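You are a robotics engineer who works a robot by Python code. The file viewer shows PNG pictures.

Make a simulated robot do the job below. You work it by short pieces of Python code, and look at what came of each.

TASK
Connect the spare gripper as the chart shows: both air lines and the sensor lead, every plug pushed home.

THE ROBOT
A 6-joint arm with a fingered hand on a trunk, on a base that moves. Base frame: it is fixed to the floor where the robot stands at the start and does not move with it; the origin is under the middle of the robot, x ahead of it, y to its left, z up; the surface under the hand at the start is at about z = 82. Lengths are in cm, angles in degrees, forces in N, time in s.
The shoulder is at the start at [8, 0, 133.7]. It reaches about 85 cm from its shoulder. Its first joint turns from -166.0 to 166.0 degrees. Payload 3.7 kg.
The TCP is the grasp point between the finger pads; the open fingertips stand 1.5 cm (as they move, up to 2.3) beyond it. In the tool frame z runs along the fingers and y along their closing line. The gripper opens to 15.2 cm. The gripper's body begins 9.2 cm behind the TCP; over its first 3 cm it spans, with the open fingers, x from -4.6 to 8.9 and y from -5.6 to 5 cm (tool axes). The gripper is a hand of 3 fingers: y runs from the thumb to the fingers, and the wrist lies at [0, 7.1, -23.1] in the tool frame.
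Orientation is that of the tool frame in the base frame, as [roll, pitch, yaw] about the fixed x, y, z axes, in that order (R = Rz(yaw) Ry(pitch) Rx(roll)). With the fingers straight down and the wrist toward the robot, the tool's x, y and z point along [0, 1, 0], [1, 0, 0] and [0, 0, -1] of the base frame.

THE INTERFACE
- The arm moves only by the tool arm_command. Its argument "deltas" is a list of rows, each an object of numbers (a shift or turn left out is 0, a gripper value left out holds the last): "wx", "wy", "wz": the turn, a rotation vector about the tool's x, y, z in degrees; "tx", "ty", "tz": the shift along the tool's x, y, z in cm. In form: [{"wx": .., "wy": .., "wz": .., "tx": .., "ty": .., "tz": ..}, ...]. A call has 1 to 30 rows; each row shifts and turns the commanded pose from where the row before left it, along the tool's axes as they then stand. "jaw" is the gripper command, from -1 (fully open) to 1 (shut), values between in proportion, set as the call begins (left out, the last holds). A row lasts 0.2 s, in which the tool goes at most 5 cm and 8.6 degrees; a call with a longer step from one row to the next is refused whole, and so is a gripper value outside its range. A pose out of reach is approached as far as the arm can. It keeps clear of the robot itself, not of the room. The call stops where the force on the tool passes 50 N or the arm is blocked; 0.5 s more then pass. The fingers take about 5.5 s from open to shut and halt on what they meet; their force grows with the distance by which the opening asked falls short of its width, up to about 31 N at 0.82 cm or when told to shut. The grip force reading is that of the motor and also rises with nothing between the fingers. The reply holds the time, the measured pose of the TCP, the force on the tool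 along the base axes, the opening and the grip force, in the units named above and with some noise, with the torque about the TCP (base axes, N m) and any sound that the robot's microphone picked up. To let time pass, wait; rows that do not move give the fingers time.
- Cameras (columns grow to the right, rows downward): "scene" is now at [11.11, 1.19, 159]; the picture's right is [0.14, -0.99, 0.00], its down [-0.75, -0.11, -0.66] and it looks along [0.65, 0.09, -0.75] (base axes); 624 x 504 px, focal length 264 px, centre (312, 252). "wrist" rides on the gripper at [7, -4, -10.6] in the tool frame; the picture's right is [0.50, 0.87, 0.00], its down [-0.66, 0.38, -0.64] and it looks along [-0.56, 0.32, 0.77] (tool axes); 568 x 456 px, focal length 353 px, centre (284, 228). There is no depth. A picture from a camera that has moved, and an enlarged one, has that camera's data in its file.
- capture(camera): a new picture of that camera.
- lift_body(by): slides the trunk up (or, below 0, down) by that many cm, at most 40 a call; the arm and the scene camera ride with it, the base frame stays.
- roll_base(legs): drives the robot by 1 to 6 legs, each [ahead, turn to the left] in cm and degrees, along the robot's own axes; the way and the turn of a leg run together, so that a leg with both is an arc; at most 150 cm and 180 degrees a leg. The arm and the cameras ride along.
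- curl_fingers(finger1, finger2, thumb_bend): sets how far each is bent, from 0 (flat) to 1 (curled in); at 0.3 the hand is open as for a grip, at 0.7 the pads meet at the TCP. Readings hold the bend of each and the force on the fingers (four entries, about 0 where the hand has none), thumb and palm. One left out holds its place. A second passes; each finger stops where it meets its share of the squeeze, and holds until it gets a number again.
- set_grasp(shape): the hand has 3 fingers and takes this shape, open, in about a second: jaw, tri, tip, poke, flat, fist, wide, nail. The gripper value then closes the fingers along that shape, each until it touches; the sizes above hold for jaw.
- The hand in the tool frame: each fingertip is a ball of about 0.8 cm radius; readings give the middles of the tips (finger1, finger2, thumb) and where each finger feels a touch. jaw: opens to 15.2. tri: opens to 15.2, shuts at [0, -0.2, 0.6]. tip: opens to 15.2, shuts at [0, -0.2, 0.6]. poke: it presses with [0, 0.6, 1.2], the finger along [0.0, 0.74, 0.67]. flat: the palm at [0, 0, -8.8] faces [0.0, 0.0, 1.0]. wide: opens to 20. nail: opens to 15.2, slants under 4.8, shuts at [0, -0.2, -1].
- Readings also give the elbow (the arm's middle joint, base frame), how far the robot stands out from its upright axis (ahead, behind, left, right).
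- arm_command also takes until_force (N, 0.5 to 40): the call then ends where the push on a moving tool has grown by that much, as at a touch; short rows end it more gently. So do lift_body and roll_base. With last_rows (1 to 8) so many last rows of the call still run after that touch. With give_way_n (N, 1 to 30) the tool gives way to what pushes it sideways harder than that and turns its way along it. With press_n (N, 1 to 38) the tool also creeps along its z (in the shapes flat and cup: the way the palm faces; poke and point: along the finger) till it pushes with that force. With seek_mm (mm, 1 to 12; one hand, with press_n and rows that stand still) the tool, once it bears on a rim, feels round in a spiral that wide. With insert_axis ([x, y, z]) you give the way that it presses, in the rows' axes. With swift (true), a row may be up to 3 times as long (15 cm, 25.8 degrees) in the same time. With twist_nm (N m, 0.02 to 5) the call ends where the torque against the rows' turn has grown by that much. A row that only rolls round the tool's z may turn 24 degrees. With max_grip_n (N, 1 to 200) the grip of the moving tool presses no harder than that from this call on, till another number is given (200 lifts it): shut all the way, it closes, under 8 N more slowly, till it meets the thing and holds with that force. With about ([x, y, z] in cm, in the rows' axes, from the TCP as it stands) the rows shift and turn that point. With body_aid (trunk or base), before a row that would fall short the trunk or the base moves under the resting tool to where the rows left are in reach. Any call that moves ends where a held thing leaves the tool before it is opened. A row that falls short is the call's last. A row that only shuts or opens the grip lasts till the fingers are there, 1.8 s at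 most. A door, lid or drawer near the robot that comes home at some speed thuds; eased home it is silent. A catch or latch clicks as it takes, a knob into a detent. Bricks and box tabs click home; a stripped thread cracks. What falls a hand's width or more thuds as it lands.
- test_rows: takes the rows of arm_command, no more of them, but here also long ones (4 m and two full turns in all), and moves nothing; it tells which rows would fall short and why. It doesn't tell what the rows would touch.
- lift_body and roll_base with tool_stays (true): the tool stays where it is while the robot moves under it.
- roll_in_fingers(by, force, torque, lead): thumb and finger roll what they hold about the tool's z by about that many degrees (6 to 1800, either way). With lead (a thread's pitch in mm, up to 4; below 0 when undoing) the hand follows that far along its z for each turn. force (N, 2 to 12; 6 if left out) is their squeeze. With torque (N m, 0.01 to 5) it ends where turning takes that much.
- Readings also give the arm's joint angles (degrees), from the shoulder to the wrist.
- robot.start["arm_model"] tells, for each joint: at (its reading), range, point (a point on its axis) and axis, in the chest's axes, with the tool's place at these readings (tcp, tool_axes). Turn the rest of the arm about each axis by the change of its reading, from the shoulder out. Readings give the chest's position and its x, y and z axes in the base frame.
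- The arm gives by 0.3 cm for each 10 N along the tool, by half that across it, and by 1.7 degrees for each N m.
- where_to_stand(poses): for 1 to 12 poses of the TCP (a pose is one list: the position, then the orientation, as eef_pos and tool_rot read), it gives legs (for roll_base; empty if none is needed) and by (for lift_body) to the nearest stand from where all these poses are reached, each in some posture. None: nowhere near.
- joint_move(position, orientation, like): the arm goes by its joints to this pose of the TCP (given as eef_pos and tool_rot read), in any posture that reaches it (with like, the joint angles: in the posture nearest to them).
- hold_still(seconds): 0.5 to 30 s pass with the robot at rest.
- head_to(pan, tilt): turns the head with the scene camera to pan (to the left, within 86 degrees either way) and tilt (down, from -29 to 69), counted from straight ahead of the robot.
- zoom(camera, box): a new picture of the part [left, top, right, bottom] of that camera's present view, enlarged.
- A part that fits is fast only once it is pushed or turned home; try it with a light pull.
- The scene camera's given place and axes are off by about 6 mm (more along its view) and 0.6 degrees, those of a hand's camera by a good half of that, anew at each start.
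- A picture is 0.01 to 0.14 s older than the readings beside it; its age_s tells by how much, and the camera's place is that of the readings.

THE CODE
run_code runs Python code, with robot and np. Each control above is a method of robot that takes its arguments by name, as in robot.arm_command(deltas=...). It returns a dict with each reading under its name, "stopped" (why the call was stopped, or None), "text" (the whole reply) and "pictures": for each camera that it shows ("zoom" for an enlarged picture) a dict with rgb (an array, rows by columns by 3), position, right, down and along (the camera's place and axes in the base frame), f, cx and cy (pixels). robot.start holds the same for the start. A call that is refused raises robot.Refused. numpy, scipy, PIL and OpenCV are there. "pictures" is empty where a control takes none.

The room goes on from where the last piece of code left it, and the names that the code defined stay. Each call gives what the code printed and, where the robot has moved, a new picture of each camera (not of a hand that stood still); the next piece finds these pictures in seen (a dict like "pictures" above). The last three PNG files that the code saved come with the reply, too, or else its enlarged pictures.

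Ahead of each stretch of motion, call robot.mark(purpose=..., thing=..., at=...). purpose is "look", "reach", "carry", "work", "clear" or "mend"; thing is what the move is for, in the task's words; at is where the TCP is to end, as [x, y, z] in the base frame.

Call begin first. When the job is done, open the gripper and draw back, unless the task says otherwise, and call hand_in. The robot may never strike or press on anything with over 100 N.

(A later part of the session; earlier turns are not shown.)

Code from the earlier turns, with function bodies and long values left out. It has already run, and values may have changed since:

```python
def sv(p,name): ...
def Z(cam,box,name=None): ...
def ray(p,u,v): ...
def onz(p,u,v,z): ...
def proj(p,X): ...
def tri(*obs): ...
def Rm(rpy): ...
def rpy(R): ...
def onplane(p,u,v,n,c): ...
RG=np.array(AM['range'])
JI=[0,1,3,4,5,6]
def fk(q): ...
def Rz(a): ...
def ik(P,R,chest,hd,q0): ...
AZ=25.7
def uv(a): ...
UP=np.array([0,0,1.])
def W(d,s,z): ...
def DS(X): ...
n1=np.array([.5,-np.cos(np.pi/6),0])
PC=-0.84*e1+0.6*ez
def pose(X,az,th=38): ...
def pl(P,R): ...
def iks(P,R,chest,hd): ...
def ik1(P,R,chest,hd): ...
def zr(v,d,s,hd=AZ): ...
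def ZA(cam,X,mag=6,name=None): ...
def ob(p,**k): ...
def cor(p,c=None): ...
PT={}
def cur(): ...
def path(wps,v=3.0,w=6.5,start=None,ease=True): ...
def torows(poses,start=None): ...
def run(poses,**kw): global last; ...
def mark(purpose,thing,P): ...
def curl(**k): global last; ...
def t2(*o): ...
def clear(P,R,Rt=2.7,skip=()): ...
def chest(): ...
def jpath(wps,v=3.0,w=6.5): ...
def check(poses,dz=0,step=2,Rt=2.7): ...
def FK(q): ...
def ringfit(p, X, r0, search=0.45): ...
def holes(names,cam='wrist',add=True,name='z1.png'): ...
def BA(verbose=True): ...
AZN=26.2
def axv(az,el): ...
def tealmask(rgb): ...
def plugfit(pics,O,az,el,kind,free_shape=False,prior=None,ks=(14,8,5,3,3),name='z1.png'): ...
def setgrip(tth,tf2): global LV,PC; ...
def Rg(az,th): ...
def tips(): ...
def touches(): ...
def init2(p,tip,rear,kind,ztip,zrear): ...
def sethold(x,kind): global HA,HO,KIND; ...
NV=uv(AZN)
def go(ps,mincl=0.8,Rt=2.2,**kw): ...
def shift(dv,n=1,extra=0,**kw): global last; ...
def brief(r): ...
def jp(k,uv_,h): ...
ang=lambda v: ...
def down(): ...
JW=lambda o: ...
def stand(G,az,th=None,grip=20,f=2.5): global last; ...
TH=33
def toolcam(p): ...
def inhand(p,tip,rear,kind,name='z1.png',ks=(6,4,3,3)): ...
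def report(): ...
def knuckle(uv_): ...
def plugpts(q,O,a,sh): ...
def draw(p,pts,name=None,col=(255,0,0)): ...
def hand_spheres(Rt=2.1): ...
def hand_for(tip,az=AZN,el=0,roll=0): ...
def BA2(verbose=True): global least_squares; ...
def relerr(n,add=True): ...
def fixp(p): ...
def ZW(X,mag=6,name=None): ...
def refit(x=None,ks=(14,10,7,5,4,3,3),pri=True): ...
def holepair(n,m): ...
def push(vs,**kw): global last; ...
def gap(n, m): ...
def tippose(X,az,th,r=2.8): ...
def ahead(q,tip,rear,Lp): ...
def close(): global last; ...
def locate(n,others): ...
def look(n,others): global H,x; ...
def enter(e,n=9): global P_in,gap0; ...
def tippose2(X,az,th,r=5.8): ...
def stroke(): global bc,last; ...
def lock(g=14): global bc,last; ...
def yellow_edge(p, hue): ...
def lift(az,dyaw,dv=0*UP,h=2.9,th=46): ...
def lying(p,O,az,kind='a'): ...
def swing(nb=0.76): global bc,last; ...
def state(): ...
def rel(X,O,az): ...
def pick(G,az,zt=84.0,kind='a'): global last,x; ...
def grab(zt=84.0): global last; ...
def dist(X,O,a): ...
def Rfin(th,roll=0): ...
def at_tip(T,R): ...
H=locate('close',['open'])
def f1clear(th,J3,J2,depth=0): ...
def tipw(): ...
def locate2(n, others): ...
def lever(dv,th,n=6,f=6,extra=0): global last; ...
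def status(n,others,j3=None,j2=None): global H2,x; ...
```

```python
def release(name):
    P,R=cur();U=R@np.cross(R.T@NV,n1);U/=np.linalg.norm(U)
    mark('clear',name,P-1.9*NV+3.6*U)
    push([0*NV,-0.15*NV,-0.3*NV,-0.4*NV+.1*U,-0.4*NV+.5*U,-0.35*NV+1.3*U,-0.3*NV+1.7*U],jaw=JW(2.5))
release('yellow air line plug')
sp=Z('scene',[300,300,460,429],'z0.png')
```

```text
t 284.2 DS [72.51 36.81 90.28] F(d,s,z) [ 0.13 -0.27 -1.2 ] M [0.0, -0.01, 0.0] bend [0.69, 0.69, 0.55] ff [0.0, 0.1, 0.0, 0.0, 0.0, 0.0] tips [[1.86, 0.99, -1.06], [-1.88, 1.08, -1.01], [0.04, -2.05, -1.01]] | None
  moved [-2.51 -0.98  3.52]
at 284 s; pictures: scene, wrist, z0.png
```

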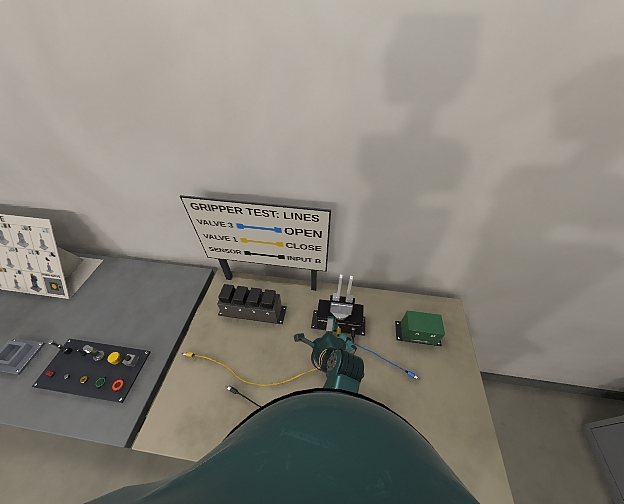

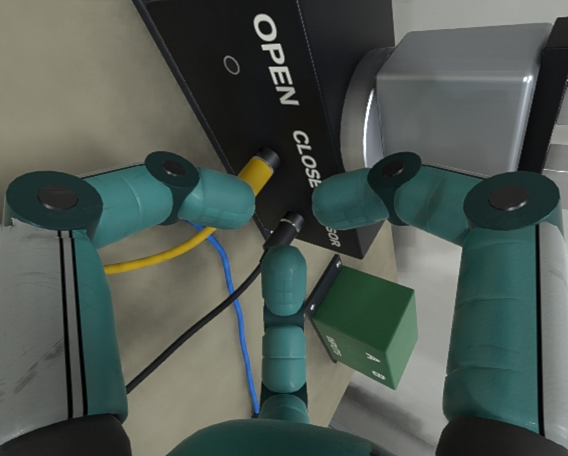

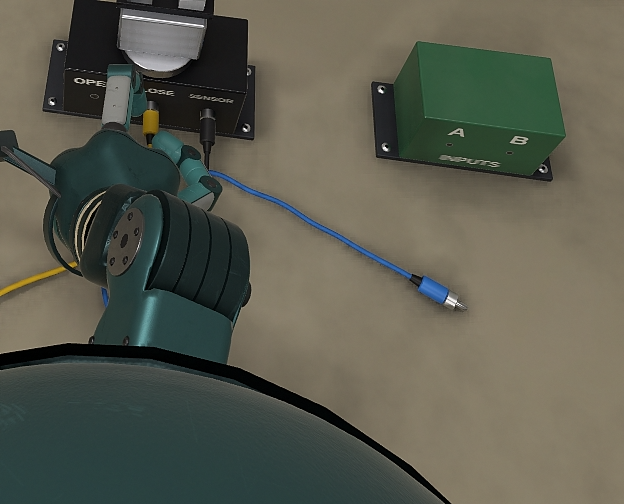

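```python
O,az,el=init2(sp,(466,309),(412,277),'a',82.62,82.62);print(DS(O),az-AZ)
G=O-2.3*uv(az);ch,hd=chest();print(ch)
hov=pose(G+UP*1.8,az,TH)
wps=[pose(W(68.5,42,92),AZ-25,48),pose(W(67,52,89.5),AZ-80,38),hov]
ps=path(wps,v=2.5,w=7);check(ps,Rt=2.1,step=3);print(len(ps))
for a_ in (-116,-90):
  for d_,s_ in ((52.5,52),(55,48)):
    g=pose(W(d_,s_,83),AZ+a_,TH);q,e=ik1(*g,ch,hd)
    print(a_,d_,s_,np.round(q[JI]),e.round(2),robot.where_to_stand(poses=[[float(v) for v in np.r_[g[0],rpy(g[1])]]])['text'][:200])
```

```text
len 4.343661648230656
[65.18 62.44 82.62] -115.3915876240573
[ 38.51 -20.06 142.44]
0 [70.8 37.4 90.6] [ 11. -13. 110.  28. -77.  30.] 0.0 ((2.7, 'f1J3', 'gbody'), (6.1, 'thJ3'))
3 [68.9 40.8 91.9] [ 19. -15. 115.  33. -77.  44.] 0.0 ((4.6, 'f1J3', 'gbody'), (8.2, 'thJ3'))
6 [68.  44.5 91.8] [ 19. -14. 116.  27. -71.  64.] 0.0 ((6.0, 'cam', 'gbody'), (8.2, 'f2J3'))
9 [67.5 48.  90.9] [ 17. -11. 113.  16. -66.  87.] 0.0 ((3.4, 'cam', 'gbody'), (7.4, 'f2J3'))
12 [67.  51.8 89.6] [ 18.  -6. 107.   5. -64. 109.] 0.0 ((4.3, 'thJ2', 'gblock'), (6.2, 'f2J3'))
15 [66.5 56.3 87.2] [ 22.   1.  96.  -3. -61. 127.] 0.0 ((5.5, 'thJ2', 'ibox'), (3.9, 'f2J3'))
18 [66.2 60.  84.7] [ 26.   7.  83.  -9. -56. 140.] 0.0 ((2.6, 'thJ2', 'ibox'), (1.4, 'f2J3'))
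19 [66.2 60.4 84.4] [ 27.   7.  82.  -9. -55. 141.] 0.0 ((2.6, 'thJ2', 'ibox'), (1.2, 'thJ3'))
every row is in reach
20
-116 52.5 52 [ 23. -19. 105. -13. -53. 148.] 0.0 legs: []
by: 0.0
-116 55 48 [  9. -17. 104. -21. -58. 164.] 0.0 legs: []
by: 0.0
-90 52.5 52 [ 35. -24. 108.  15. -52.  99.] 0.0 legs: [[0.0, -90.0], [-7.5, 0.0], [0.0, 90.0]]
by: 0.0
-90 55 48 [ 18. -23. 108.   2. -50. 121.] 0.0 legs: [[-7.5, 0.0]]
by: 0.0
at 284 s; pictures: scene, wrist
```

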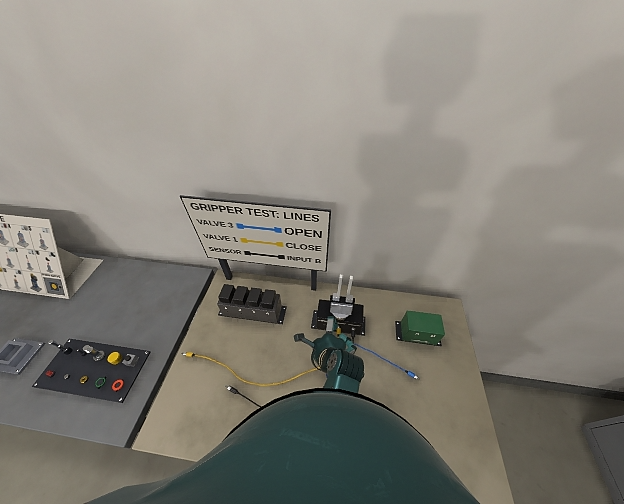

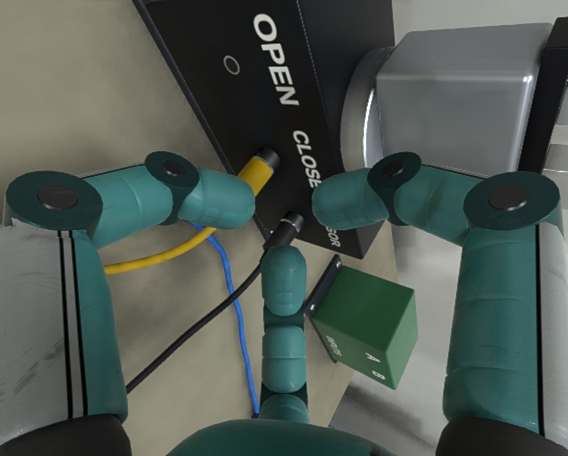

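```python
mark('reach','blue air line plug',pose(G+UP*.4,az,TH)[0])
go(ps,Rt=2.1)
yp=fixp(Z('wrist',[175,110,385,278],'z0.png'))
```

```text
t 288.7 DS [65.72 61.56 83.67] F(d,s,z) [0.5 0.8 0.3] M [-0.01, 0.0, 0.02] bend [0.69, 0.69, 0.55] ff [0.1, 0.1, 0.0, 0.0, 0.0, 0.0] tips [[1.86, 0.99, -1.06], [-1.88, 1.08, -1.01], [0.04, -2.05, -1.01]] | None
  err [ 0.08  0.08 -0.33] [0.12 0.42 0.  ]
at 289 s; pictures: scene, wrist, z0.png
```

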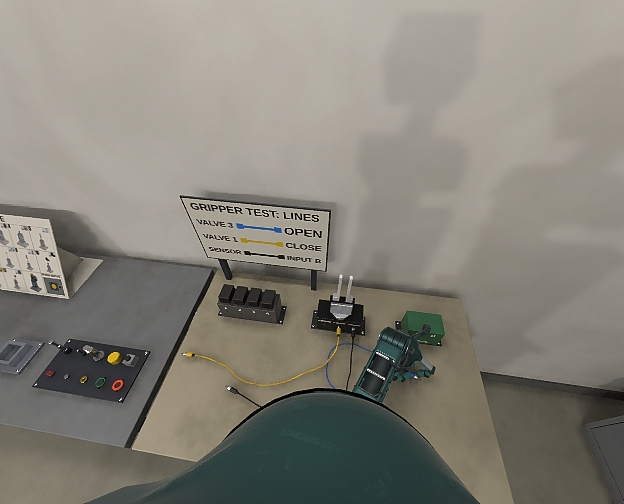

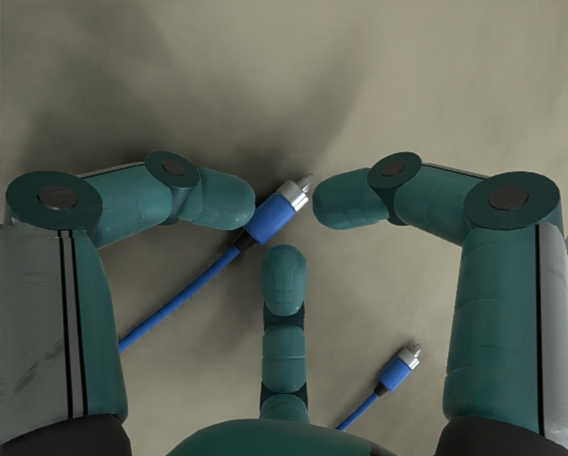

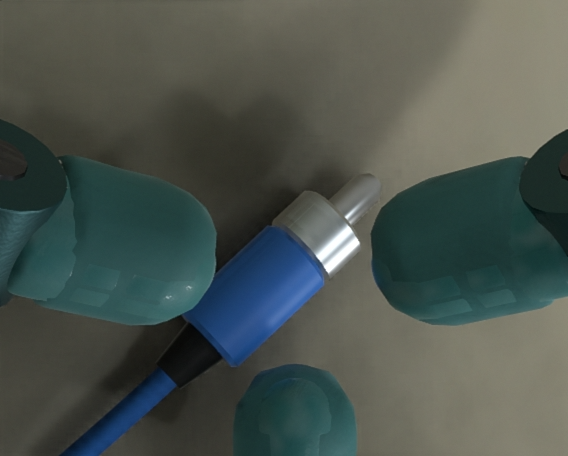

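```python
O,az,el=init2(yp,(374,179),(167,377),'a',82.62,82.62);print(DS(O),az-AZ)
w=fixp(robot.capture(camera='wrist')['pictures']['wrist'])
O2,az2,el=init2(w,(419,345),(377,393),'a',82.62,82.62);print('u2',DS(O2),az2-AZ)
G=O-2.3*uv(az)
print(pick(G,az,zt=84.1))
```

```text
len 4.442993948732106
[64.9  62.49 82.62] -113.44674452416699
len 4.247307527614242
u2 [50.71 56.08 82.62] -111.57975028030013
t 289.8 DS [65.55 61.47 82.87] F(d,s,z) [0.14 0.18 1.5 ] M [0.01, -0.04, 0.03] bend [0.69, 0.69, 0.55] ff [0.0, 0.0, 0.0, 0.1, 0.1, 0.0] tips [[1.86, 0.99, -1.06], [-1.88, 1.08, -1.01], [0.04, -2.05, -1.01]] | None
plug [65.02 62.46 82.76] az-AZ -113.0 el 1.9 n 103 rms 1.13 
face ahead 2.36 plug left of pinch -0.1 yaw rel. hand 0.2
t 290.9 DS [65.38 61.49 82.76] F(d,s,z) [-0.07 -0.28  0.86] M [0.04, 0.07, 0.01] bend [0.69, 0.69, 0.56] ff [0.1, 1.9, 0.0, 0.0, 0.4, 0.0] tips [[1.86, 0.99, -1.06], [-1.83, 1.02, -0.99], [0.04, -2.05, -1.01]] | None
  extra {'touch': [None, [-4.23, 1.93, -0.81], [-0.38, -4.46, -0.82]]}
t 292.6 DS [65.37 61.42 82.55] F(d,s,z) [-0.39 -0.01  2.76] M [-0.01, 0.04, 0.02] bend [0.74, 0.72, 0.58] ff [3.8, 5.3, 0.0, 0.1, 3.8, 0.1] tips [[1.07, 0.66, -1.29], [-1.25, 0.68, -1.19], [0.03, -1.49, -1.02]] | None
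  extra {'touch': [[0.55, 0.22, -0.34], [-1.05, -0.01, -0.58], [-0.42, -1.01, -0.56]]}
1.42 5.4 [[65.2  61.73 84.32]
 [64.76 59.77 83.14]
 [67.03 60.87 83.02]] [array([65.33, 61.73, 83.15]), array([65.33, 60.22, 82.54]), array([66.39, 60.73, 82.55])]
t 293.5 DS [65.42 61.56 83.52] F(d,s,z) [0. 0. 0.] M [-0.02, 0.01, -0.02] bend [0.73, 0.72, 0.58] ff [0.1, 2.6, 0.0, 0.0, 2.5, 0.0] tips [[1.12, 0.68, -1.1], [-1.36, 0.74, -1.1], [0.03, -1.49, -1.02]] | None
  extra {'touch': [None, [-1.09, 0.08, -0.66], [-0.33, -1.09, -0.71]]}
t 294.4 DS [65.44 61.57 83.52] F(d,s,z) [ 0.18  0.3  -0.47] M [0.02, 0.0, 0.0] bend [0.74, 0.73, 0.59] ff [8.2, 10.1, 0.1, 0.1, 10.1, 0.1] tips [[0.89, 0.56, -1.26], [-1.32, 0.63, -1.1], [-0.04, -1.44, -1.01]] | None
  extra {'touch': [[0.63, 0.22, -0.58], [-1.0, 0.02, -0.46], [-0.39, -0.94, -0.51]]}
[[65.32 61.74 85.15]
 [64.84 59.91 83.99]
 [67.04 60.97 83.96]]
True
at 294 s; pictures: scene, wrist, z1.png, z0.png
```

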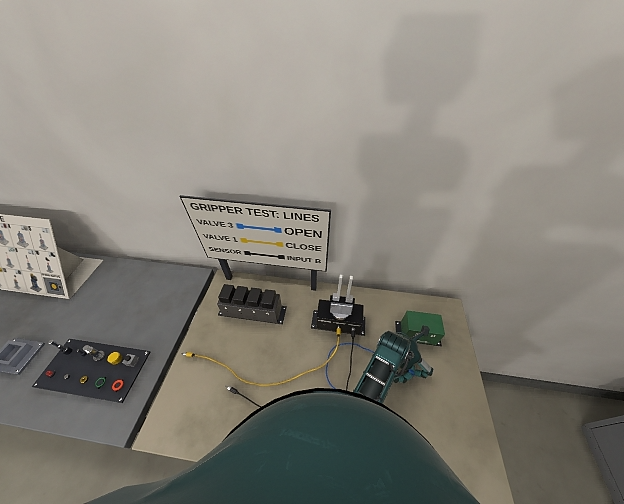

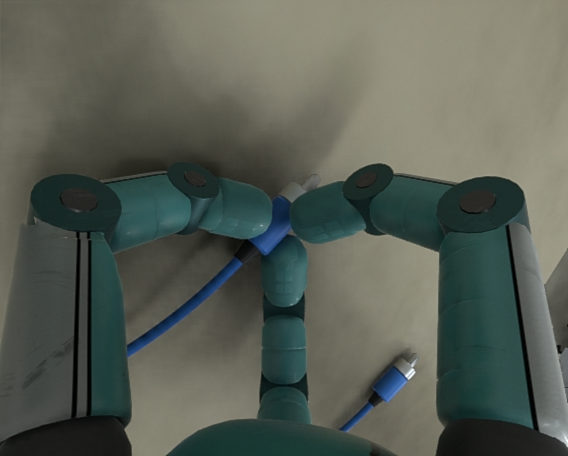

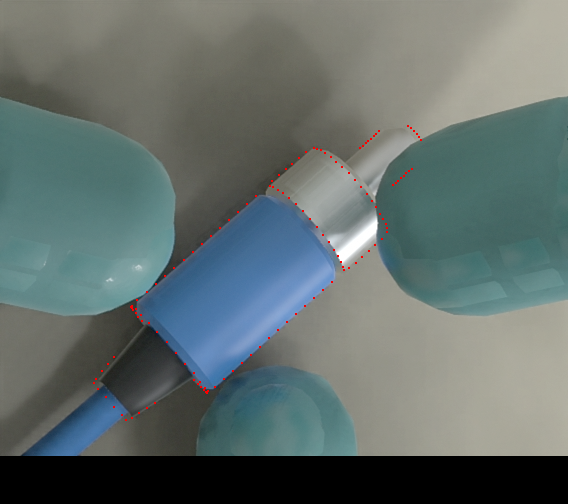

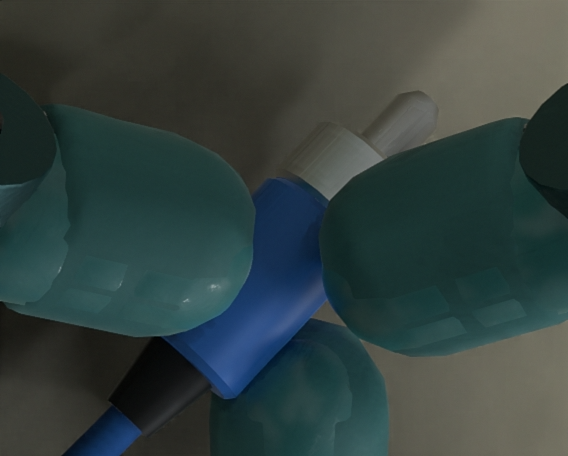

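```python
mark('mend','blue air line plug',pose(G+UP*.4,az,TH)[0])
shift(-UP*0.68,2)
last=robot.arm_command(deltas=[{}],jaw=JW(2.3));brief(last)
x=lying(fixp(Z('wrist',[205,140,367,270])),G+2.2*uv(az),az)
```

```text
t 295.3 DS [65.55 61.59 82.92] F(d,s,z) [-0.06 -0.8   0.  ] M [-0.01, -0.02, 0.01] bend [0.74, 0.73, 0.59] ff [8.1, 10.2, 0.0, 0.0, 10.0, 0.0] tips [[0.89, 0.56, -1.26], [-1.32, 0.63, -1.1], [-0.04, -1.44, -1.01]] | None
  extra {'touch': [[0.61, 0.26, -0.55], [-0.97, 0.01, -0.45], [-0.45, -0.9, -0.46]]}
t 296.6 DS [65.54 61.58 82.92] F(d,s,z) [ 0.03  0.19 -0.07] M [0.03, -0.03, 0.0] bend [0.71, 0.7, 0.56] ff [0.1, 0.1, 0.0, 0.0, 0.0, 0.0] tips [[1.68, 0.82, -1.02], [-1.64, 1.0, -1.04], [0.03, -1.96, -0.98]] | None
plug [65.16 62.52 82.61] az-AZ -112.8 el 0.1 n 98 rms 1.53 
face ahead 2.25 plug left of pinch 0.0 yaw rel. hand 0.5
at 297 s; pictures: scene, wrist, z1.png
```

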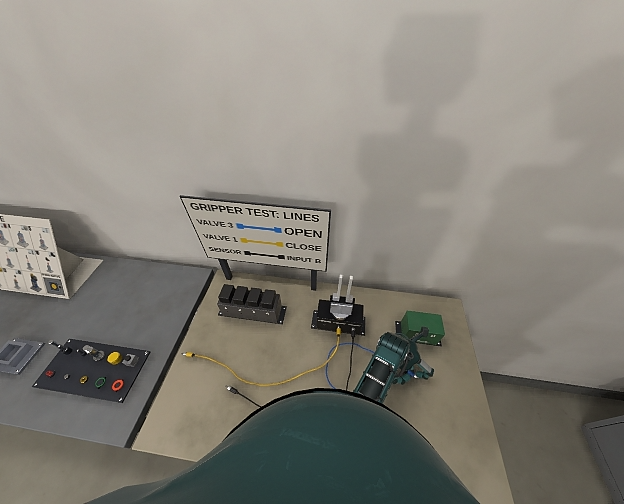

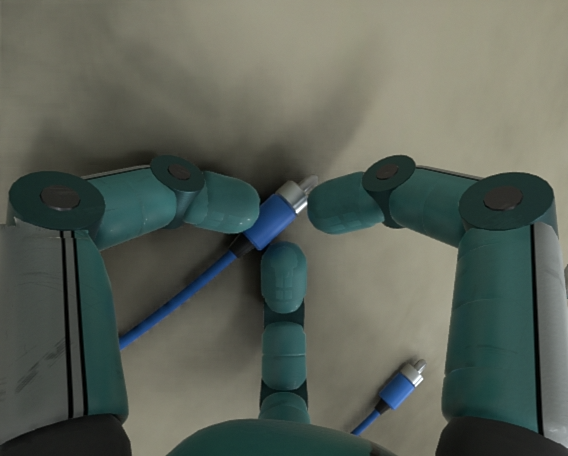

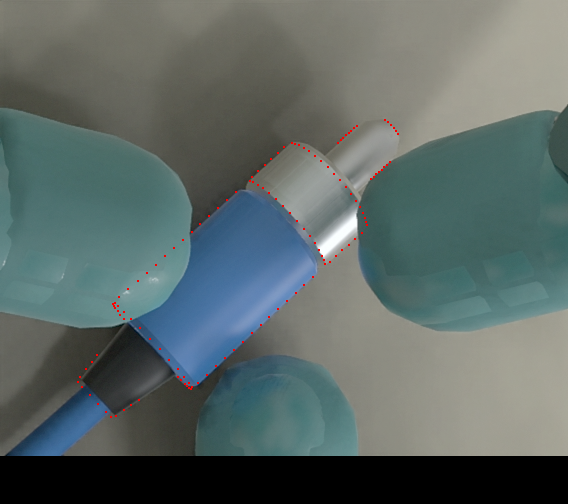

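```python
shift(-0.2*uv(az)-0.08*UP,1)
x=lying(fixp(Z('wrist',[205,140,367,270])),x[:3],x[3])
P,R=cur();ah=(x[:3]-P-R@PC)@uv(az)
if 2.36<ah<2.56: print(grab(84.1))
```

```text
t 297.0 DS [65.57 61.35 82.81] F(d,s,z) [ 0.44 -0.68  0.4 ] M [0.0, -0.07, 0.05] bend [0.71, 0.7, 0.56] ff [0.1, 0.1, 0.0, 0.1, 0.0, 0.0] tips [[1.59, 0.96, -1.11], [-1.64, 1.0, -1.04], [0.05, -1.96, -0.99]] | None
plug [65.03 62.39 82.5 ] az-AZ -113.3 el -1.3 n 97 rms 1.23 
face ahead 2.41 plug left of pinch -0.08 yaw rel. hand -0.1
t 298.6 DS [65.58 61.27 82.68] F(d,s,z) [-0.17 -0.05  1.12] M [0.06, 0.08, 0.04] bend [0.71, 0.71, 0.56] ff [0.0, 2.7, 0.1, 0.0, 0.5, 0.0] tips [[1.59, 0.96, -1.11], [-1.55, 0.92, -0.99], [0.05, -1.96, -0.99]] | None
  extra {'touch': [None, [-4.04, 1.73, -0.73], [-0.4, -4.36, -0.73]]}
t 299.7 DS [65.64 61.28 82.68] F(d,s,z) [ 0.2 -0.2  1.6] M [-0.01, 0.06, -0.02] bend [0.75, 0.72, 0.59] ff [3.1, 7.2, 0.0, 0.1, 6.3, 0.1] tips [[0.87, 0.48, -1.33], [-1.34, 0.66, -1.01], [0.07, -1.4, -1.01]] | None
  extra {'touch': [[0.3, 0.1, -0.63], [-1.01, 0.02, -0.52], [-0.43, -0.89, -0.57]]}
1.25 3.3 [[65.61 61.39 84.34]
 [64.99 59.64 83.08]
 [67.21 60.77 83.18]] [array([65.73, 61.23, 83.38]), array([65.56, 60.14, 82.65]), array([66.54, 60.58, 82.71])]
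t 300.5 DS [65.5  61.25 83.45] F(d,s,z) [ 0.14  0.18 -0.8 ] M [-0.04, -0.01, -0.04] bend [0.73, 0.72, 0.59] ff [0.5, 2.8, 0.0, 0.0, 2.8, 0.1] tips [[1.17, 0.72, -1.11], [-1.25, 0.74, -1.08], [-0.01, -1.54, -1.04]] | None
  extra {'touch': [[0.71, 0.37, -0.28], [-1.0, 0.08, -0.62], [-0.4, -1.03, -0.65]]}
t 301.6 DS [65.51 61.27 83.42] F(d,s,z) [-0.03 -0.03 -0.28] M [0.01, 0.0, -0.03] bend [0.77, 0.72, 0.59] ff [7.3, 13.2, 0.0, 0.0, 14.0, 0.0] tips [[0.55, 0.34, -1.53], [-1.3, 0.76, -0.98], [-0.02, -1.43, -1.0]] | None
  extra {'touch': [[0.04, -0.06, -0.91], [-1.0, 0.12, -0.38], [-0.35, -0.95, -0.54]]}
[[65.6  61.   85.06]
 [64.76 59.69 83.84]
 [67.1  60.69 83.86]]
True
at 302 s; pictures: scene, wrist, z1.png, z0.png
```

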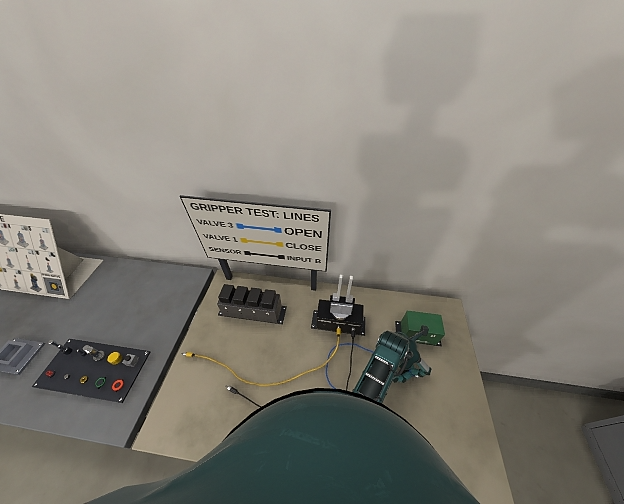

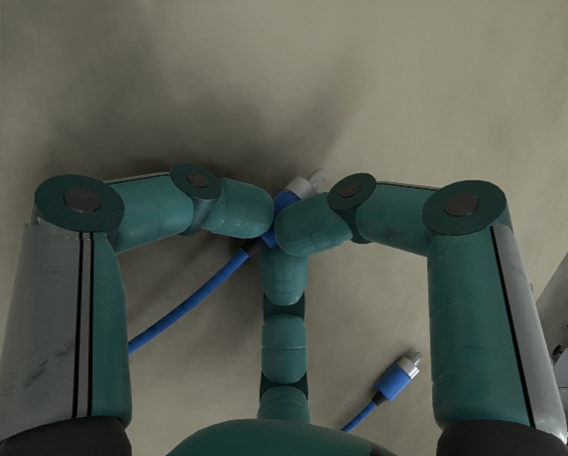

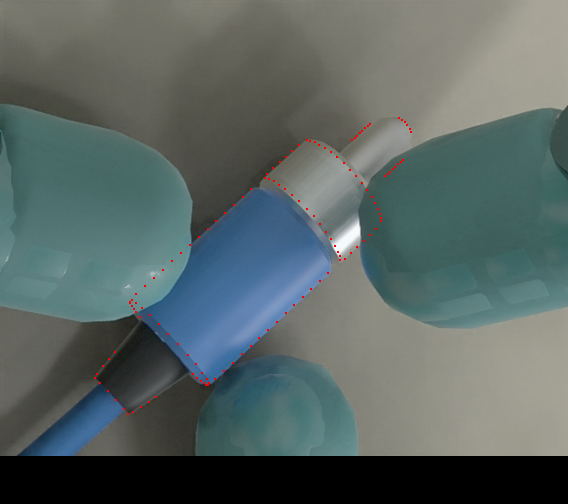

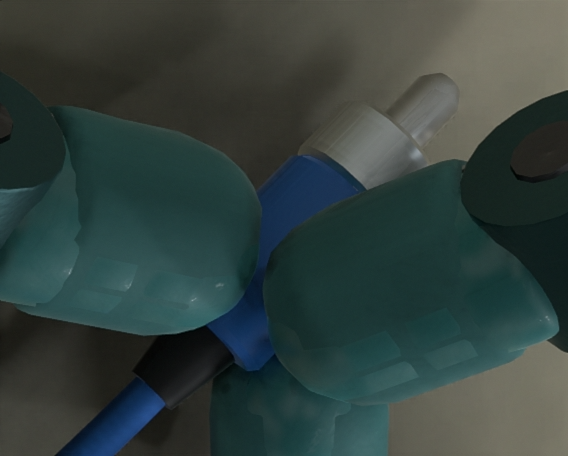

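```python
bc=fixp(Z('wrist',[205,150,355,270]))
x=inhand(bc,(450,81),(148,393),'a');state()
ROLL=0
g=at_tip(PT['v3']-1.6*NV,Rfin(46,0))
wA=[pose(W(65,62,88),az+2,40),pose(W(64,68,98),AZ-98,52),pose(W(65,69,105),AZ-80,60)]
ps=path(wA,v=2.2,w=5);check(ps,Rt=1.5,step=3);print(len(ps))
wB=[pose(W(68,57,106),AZ-45,64),pose(W(71,42,104),AZ-15,64),pose(W(71,25,98),AZ-2,58),pose(W(70.5,12,90),AZN,50),g]
ps2=path(wB,v=2.6,w=6,start=wA[-1])
ch,hd=chest()
for i,(p_,r_) in enumerate(ps2[::2]):
    q,e=ik1(p_,r_,ch,hd);print(np.round(DS(p_+r_@PC),1),np.round(q[JI]),round(e,2),clear(p_,r_,1.5))
print(RG)
```

```text
len 4.63 theta 39.6
plug [64.91 62.5  83.19] az-AZ -113.7 el -8.0 n 57 rms 1.26 
in hand [0.85 0.57 0.93] [0.65 0.38 0.65]
theta 40.9 yaw -0.4 lat -0.02 face ahead of pinch 2.59
ball: behind 1.90 up 1.62 left 0.05 | touch: behind 1.98 up 0.73 left 0.14
ball: behind 2.58 up 0.29 left -1.24 | touch: behind 2.24 up -0.20 left -0.53
ball: behind 2.60 up 0.31 left 1.30 | touch: behind 2.33 up -0.06 left 0.72
0 [65.7 60.5 84.8] [ 27.   6.  84.  -9. -55. 138.] 0.0 ((3.7, 'thJ2', 'ibox'), (1.7, 'thJ3'))
3 [64.7 63.4 90.3] [ 28.   5.  94. -13. -62. 131.] 0.0 ((4.9, 'thJ2', 'ibox'), (7.0, 'f2J3'))
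6 [64.1 67.  95.5] [ 33.   4. 103. -10. -67. 115.] 0.0 ((7.9, 'thJ2', 'ibox'), (12.1, 'f2J3'))
9 [ 64.2  68.7 101.3] [ 36.   3. 114.  -2. -71.  97.] 0.0 ((12.4, 'thJ2', 'ibox'), (17.8, 'thJ3'))
12 [ 64.9  69.  104.7] [ 40.   2. 120.   6. -74.  83.] 0.0 ((15.1, 'thJ2', 'ibox'), (21.1, 'f2J3'))
13 [ 65.  69. 105.] [ 40.   2. 121.   6. -75.  82.] 0.0 ((15.4, 'thJ2', 'ibox'), (21.4, 'f2J3'))
every row is in reach
14
[ 65.2  68.2 105.2] [ 40.   1. 122.   8. -75.  79.] 0.0 ((15.5, 'thJ2', 'ibox'), (21.6, 'thJ3'))
[ 66.2  64.5 105.7] [ 40.  -3. 127.  17. -76.  69.] 0.0 ((15.6, 'cam', 'gfing'), (22.1, 'thJ3'))
[ 67.2  60.4 106. ] [ 40.  -7. 130.  25. -78.  59.] 0.0 ((12.6, 'cam', 'gfing'), (22.3, 'f2J3'))
[ 68.3  55.7 106. ] [ 38. -10. 133.  32. -82.  51.] 0.0 ((10.7, 'cam', 'gfing'), (22.3, 'f2J3'))
[ 69.6  50.7 105.5] [ 35. -11. 133.  37. -84.  44.] 0.0 ((9.9, 'thJ2', 'gbody'), (21.8, 'thJ3'))
[ 70.7  45.8 104.7] [ 30. -12. 132.  40. -86.  39.] 0.0 ((7.2, 'thJ3', 'gbody'), (21.1, 'thJ3'))
[ 71.   40.8 103.7] [ 23. -15. 132.  40. -83.  38.] 0.0 ((6.1, 'f1J3', 'gfing'), (20.1, 'thJ3'))
[ 71.   35.8 102.4] [ 13. -16. 131.  37. -79.  41.] 0.0 ((5.9, 'f1J3', 'gfing'), (18.7, 'f2J3'))
[ 71.   31.  100.6] [  2. -16. 128.  33. -75.  46.] 0.0 ((5.8, 'f2tip', 'gbody'), (17.0, 'f2J3'))
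[71.  26.3 98.6] [ -9. -15. 124.  29. -70.  53.] 0.0 ((7.6, 'f2J3', 'gbody'), (15.0, 'f2J3'))
[70.9 21.7 96.4] [-20. -13. 119.  23. -66.  61.] 0.0 ((7.5, 'thJ3', 'sol'), (12.9, 'thJ3'))
[70.7 17.2 93.9] [-29.  -9. 112.  19. -61.  69.] 0.0 ((5.4, 'f1J3', 'sol'), (10.4, 'f2J3'))
[70.5 13.  90.9] [-35.  -5. 102.  16. -58.  75.] 0.0 ((4.3, 'f1J3', 'sol'), (7.5, 'thJ3'))
[71.2 10.  87.6] [-38.   1.  91.  17. -54.  78.] 0.0 ((2.8, 'f1J3', 'valve'), (4.2, 'f2J3'))
[71.6  9.1 86.4] [-38.   3.  86.  18. -53.  77.] 0.0 ((2.2, 'f1J3', 'valve'), (3.1, 'thJ3'))
[[-164.  164.]
 [ -66.  124.]
 [   0.    0.]
 [   2.  147.]
 [-164.  164.]
 [-115.   55.]
 [-172.  172.]]
at 302 s; pictures: scene, wrist, z1.png
```

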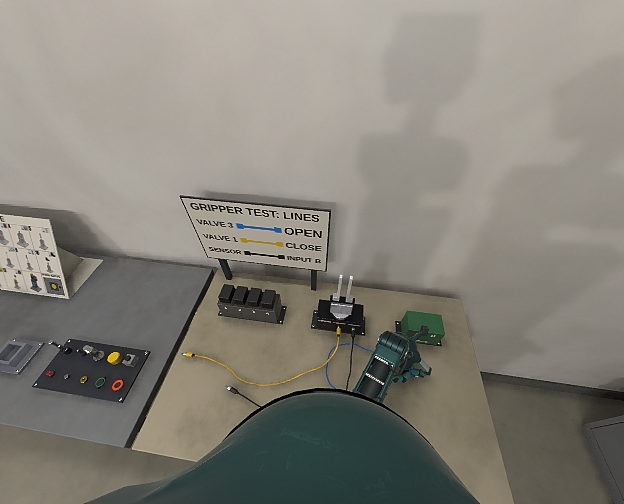

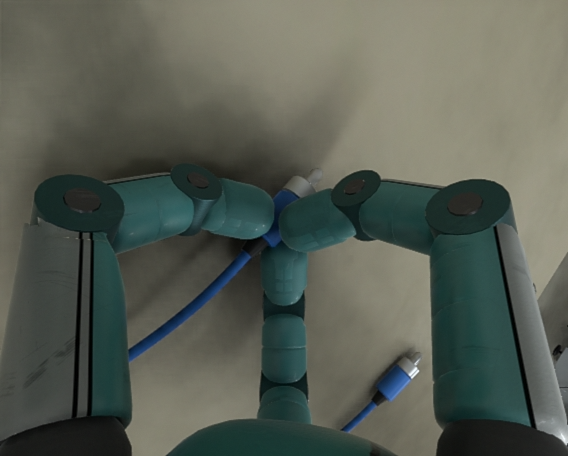

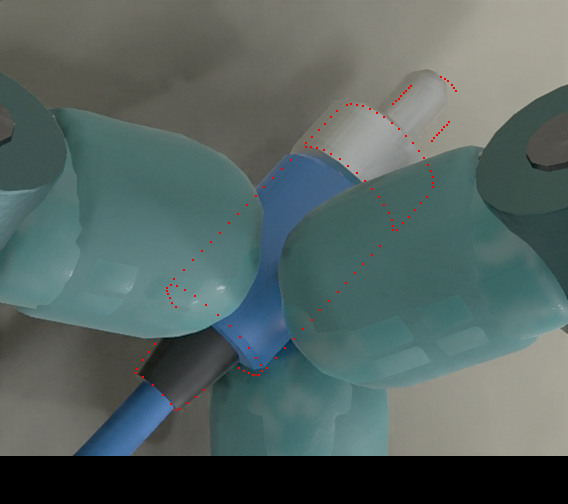

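```python
Z('wrist',[205,150,355,270],'z0.png')
last=robot.hold_still(seconds=1.5);brief(last)
bc=fixp(Z('wrist',[205,150,355,270],'z2.png'))
```

```text
t 303.9 DS [65.51 61.27 83.42] F(d,s,z) [-0.12 -0.18 -0.45] M [-0.05, 0.01, -0.01] bend [0.74, 0.72, 0.59] ff [4.8, 17.3, 0.1, 0.0, 17.3, 0.0] tips [[0.89, 0.49, -1.11], [-1.3, 0.76, -0.98], [-0.02, -1.43, -1.0]] | None
  extra {'touch': [[0.39, 0.22, -0.42], [-1.07, 0.03, -0.42], [-0.41, -0.9, -0.42]]}
at 304 s; pictures: scene, wrist, z0.png, z2.png
```

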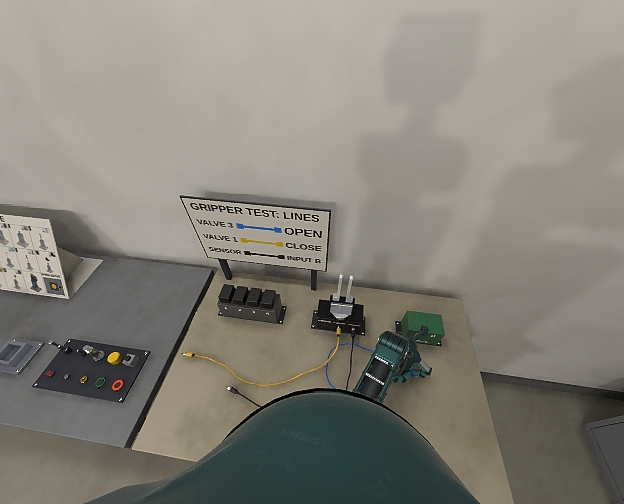

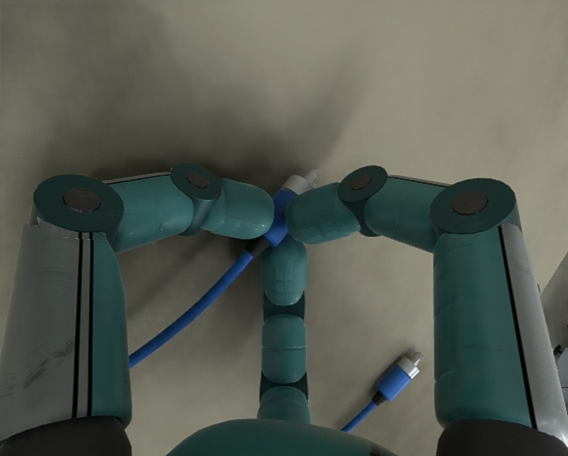

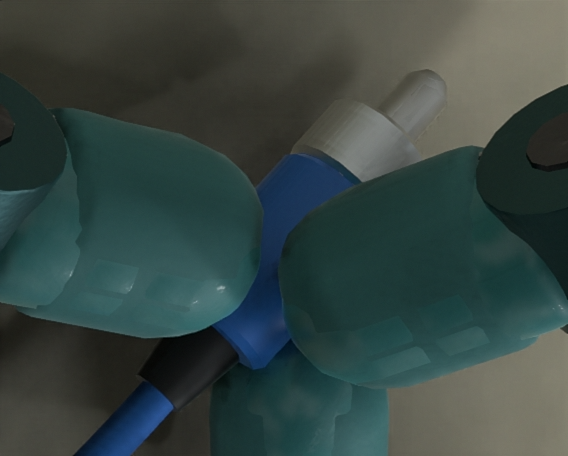

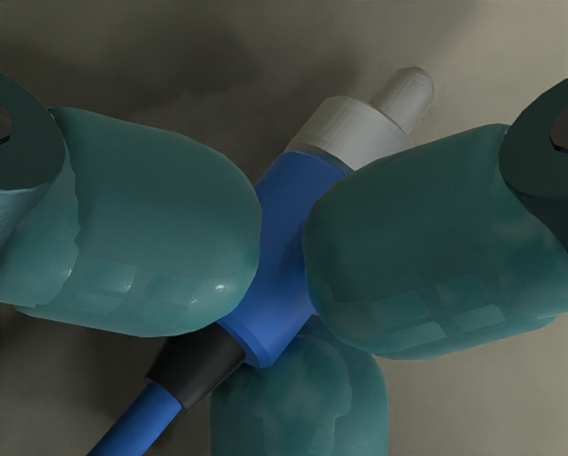

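```python
last=robot.hold_still(seconds=2.0);brief(last)
bc=fixp(Z('wrist',[205,150,355,270],'z2.png'))
```

```text
t 306.9 DS [65.51 61.27 83.42] F(d,s,z) [-0.14 -0.01 -0.1 ] M [-0.02, -0.01, 0.03] bend [0.74, 0.73, 0.59] ff [5.1, 18.3, 0.0, 0.0, 18.1, 0.1] tips [[0.89, 0.49, -1.11], [-1.3, 0.76, -0.98], [0.02, -1.4, -1.14]] | None
  extra {'touch': [[0.42, 0.26, -0.46], [-1.04, 0.02, -0.53], [-0.41, -0.82, -0.51]]}
at 307 s; pictures: scene, wrist, z2.png
```

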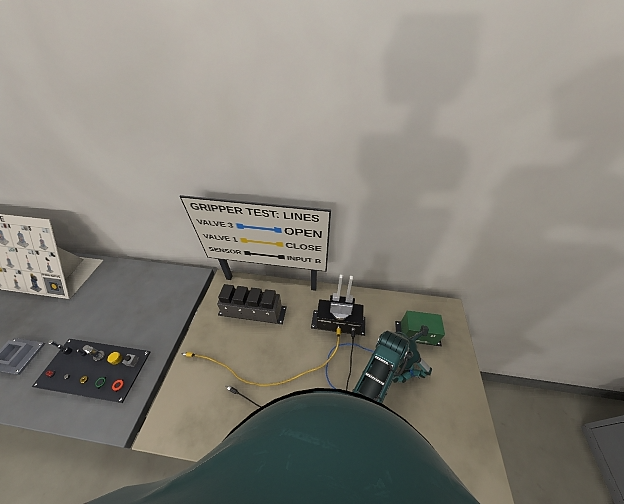

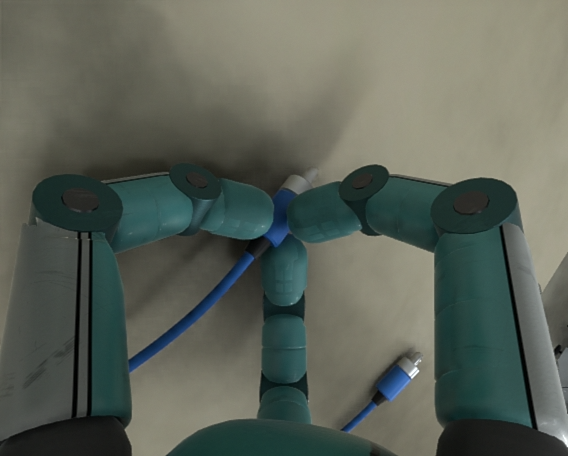

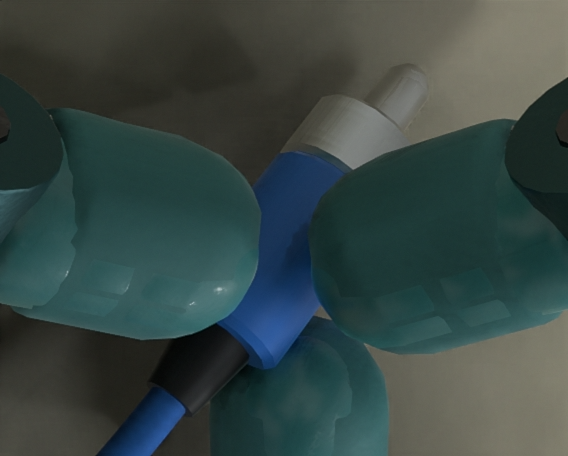

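```python
mark('carry','blue air line plug to valve 3',g[0])
ps=path(wA,v=2.4,w=5.5)
go(ps,Rt=1.5)
bc=fixp(Z('wrist',[205,150,355,270],'z2.png'));sp=Z('scene',[290,290,470,435],'z0.png')
```

```text
t 309.9 DS [ 65.23  70.34 105.35] F(d,s,z) [ 0.54  0.26 -1.1 ] M [0.01, -0.02, -0.02] bend [0.74, 0.73, 0.59] ff [4.9, 17.8, 0.1, 0.1, 16.2, 0.0] tips [[0.89, 0.49, -1.11], [-1.3, 0.76, -0.98], [-0.01, -1.42, -1.0]] | None
  extra {'touch': [[0.43, 0.2, -0.34], [-1.04, 0.06, -0.49], [-0.46, -0.87, -0.5]]}
  err [0.01 0.06 0.16] [-0.34 -0.08 -0.49]
at 310 s; pictures: scene, wrist, z2.png, z0.png
```

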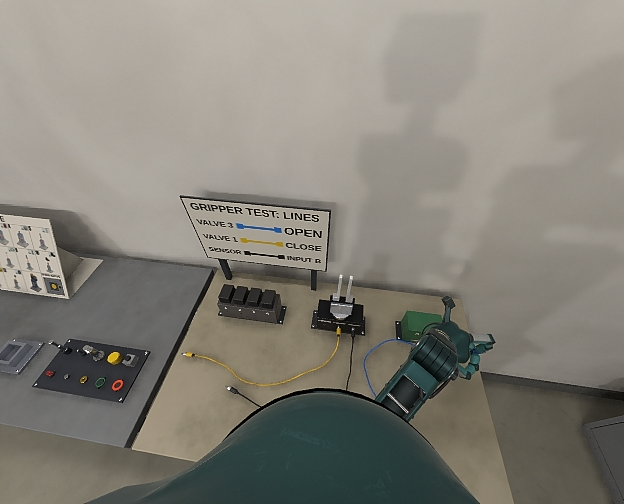

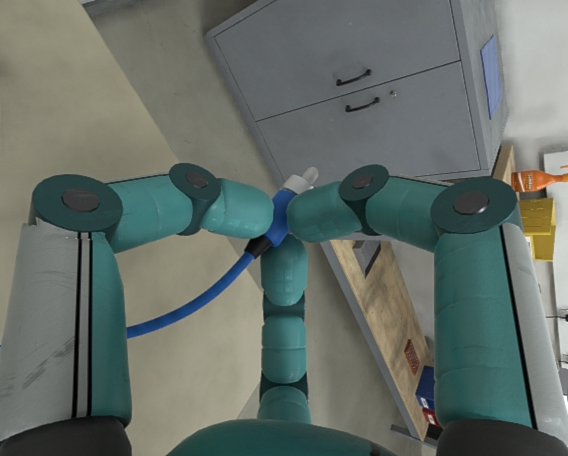

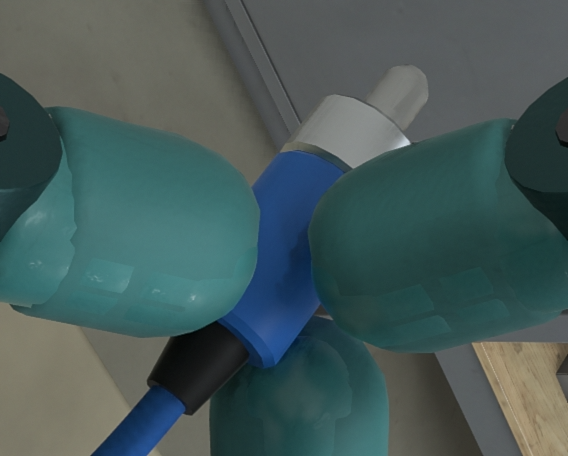

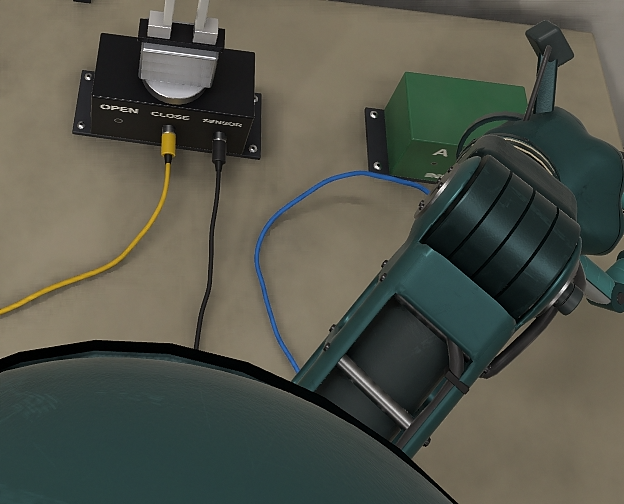

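```python
x=inhand(bc,(419,70),(167,398),'a');knuckle((363,180));state()
g=at_tip(PT['v3']-1.6*NV,Rfin(55,0))
wB=[pose(W(68,57,106),AZ-45,64),pose(W(70.5,42,104),AZ-15,64),pose(W(70.5,25,98),AZ-2,60),pose(W(70.5,12,90),AZN,56),g]
ps=path(wB,v=2.8,w=6.5);print(len(ps))
if go(ps,Rt=1.9):
    e=look('v3',['v2','v1']);Z('scene',[170,290,460,440],'z0.png')
```

```text
len 4.72 theta 50.6
plug [ 65.23  72.21 105.12] az-AZ -78.1 el 11.8 n 63 rms 1.27 
in hand [0.47 0.63 1.72] [0.59 0.3  0.75]
theta 48.5 yaw 2.3 lat -0.33 face ahead of pinch 2.98
J3 [ 3.28 -1.45] face ahead of J3 centre 0.66 of tip centre 1.91
ball: behind 1.91 up 2.10 left 0.33 | touch: behind 1.69 up 1.18 left 0.35
ball: behind 3.03 up 0.69 left -1.00 | touch: behind 2.72 up 0.27 left -0.27
ball: behind 2.93 up 0.73 left 1.53 | touch: behind 2.66 up 0.31 left 0.83
27
t 318.4 DS [72.29  8.67 86.81] F(d,s,z) [-0.28 -0.58 -0.6 ] M [-0.03, 0.05, 0.0] bend [0.74, 0.73, 0.59] ff [3.6, 16.9, 0.0, 0.1, 17.1, 0.0] tips [[0.89, 0.49, -1.11], [-1.3, 0.76, -0.98], [-0.01, -1.42, -1.0]] | None
  extra {'touch': [[0.38, 0.22, -0.4], [-0.99, 0.02, -0.48], [-0.33, -0.85, -0.46]]}
  err [-0.21 -0.28  0.1 ] [ 0.14 -0.25  0.32]
  v3 [-0.08 -0.06  0.36] 57
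  v2 [-0.1  -0.07  0.36] 58
  v1 [-0.41  0.43  0.35] 0
hole [76.81  9.03 86.44] res [-0.8  0.5  0.1  1.7  0.9 -1.8  0.6 -0.4  0.4 -0.5  0.3 -0.3] sd [0.02 0.   0.02]
plug [73.7   8.61 86.9 ] az-AZ 2.1 el 7.0 n 70 rms 0.85 
in hand [0.78 0.4  1.11] [0.59 0.31 0.75]
theta 48.3 yaw 1.3 lat 0.04 face ahead of pinch 2.64
hole - tip (fwd,right,up) [ 2.14  0.48 -0.57]
at 319 s; pictures: scene, wrist, z1.png, z0.png
```

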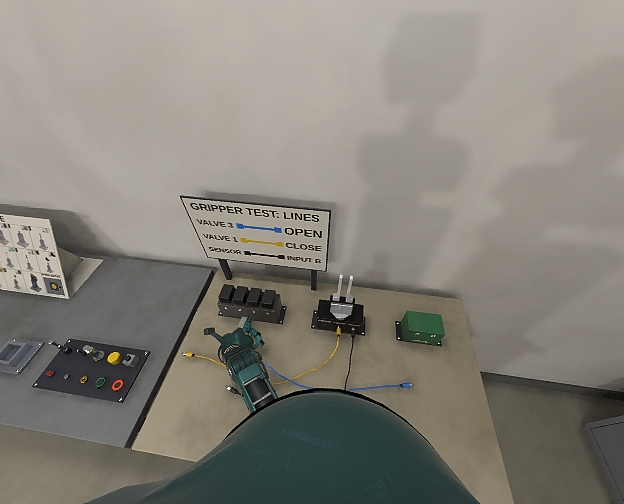

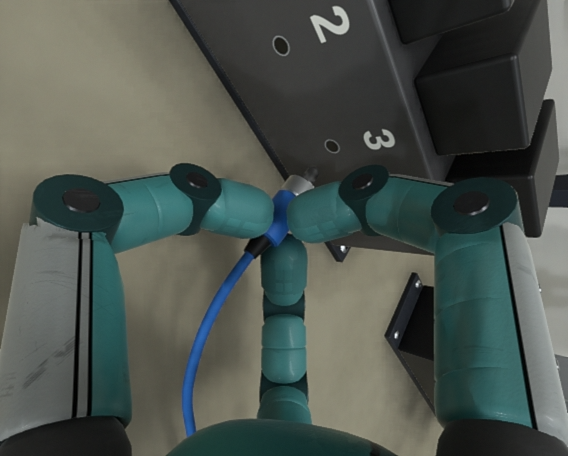

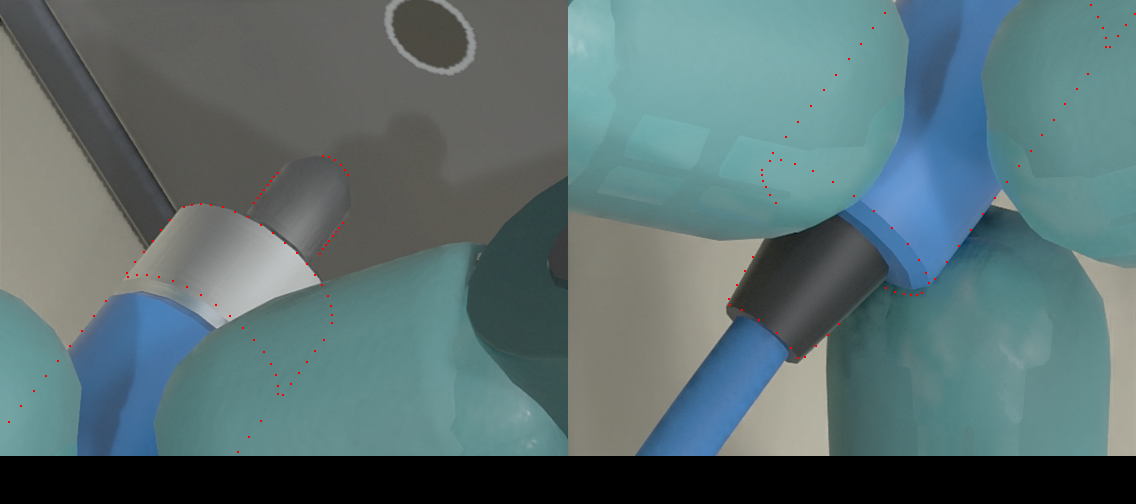

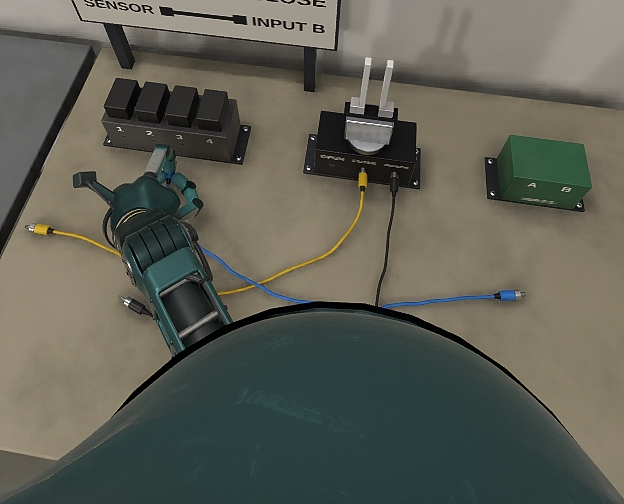

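```python
g=at_tip(H-0.45*NV,Rfin(55,0));mark('work','blue air line plug into valve 3',g[0]+1.4*NV)
run(path([g],v=.5,w=3,ease=False))
e=look('v3',['v2']);state()
```

```text
t 319.9 DS [73.95  9.17 86.23] F(d,s,z) [0.55 0.71 0.4 ] M [-0.01, 0.0, 0.0] bend [0.74, 0.73, 0.59] ff [3.5, 17.1, 0.1, 0.0, 16.9, 0.1] tips [[1.0, 0.57, -1.08], [-1.3, 0.76, -0.98], [-0.01, -1.42, -1.0]] | None
  extra {'touch': [[0.48, 0.21, -0.3], [-1.0, -0.03, -0.44], [-0.43, -0.86, -0.45]]}
  err [-0.04  0.05 -0.02] [-0.22  0.25 -0.23]
  v3 [-0.08  0.02  0.36] 64
  v2 [-0.05 -0.02  0.36] 58
hole [76.91  9.11 86.43] res [-0.1  0.4  0.   1.4  0.7 -1.5  0.5 -0.3  0.3 -0.4  0.2 -0.2] sd [0.02 0.   0.02]
plug [75.35  9.11 86.32] az-AZ 1.8 el 6.6 n 75 rms 1.06 
in hand [0.79 0.4  1.09] [0.59 0.31 0.74]
theta 48.1 yaw 1.5 lat 0.04 face ahead of pinch 2.63
hole - tip (fwd,right,up) [0.6  0.03 0.  ]
ball: behind 1.44 up 1.65 left -0.04 | touch: behind 1.28 up 0.66 left 0.01
ball: behind 2.66 up 0.17 left -1.35 | touch: behind 2.33 up -0.29 left -0.52
ball: behind 2.60 up 0.21 left 1.18 | touch: behind 2.26 up -0.22 left 0.48
at 320 s; pictures: scene, wrist, z1.png
```

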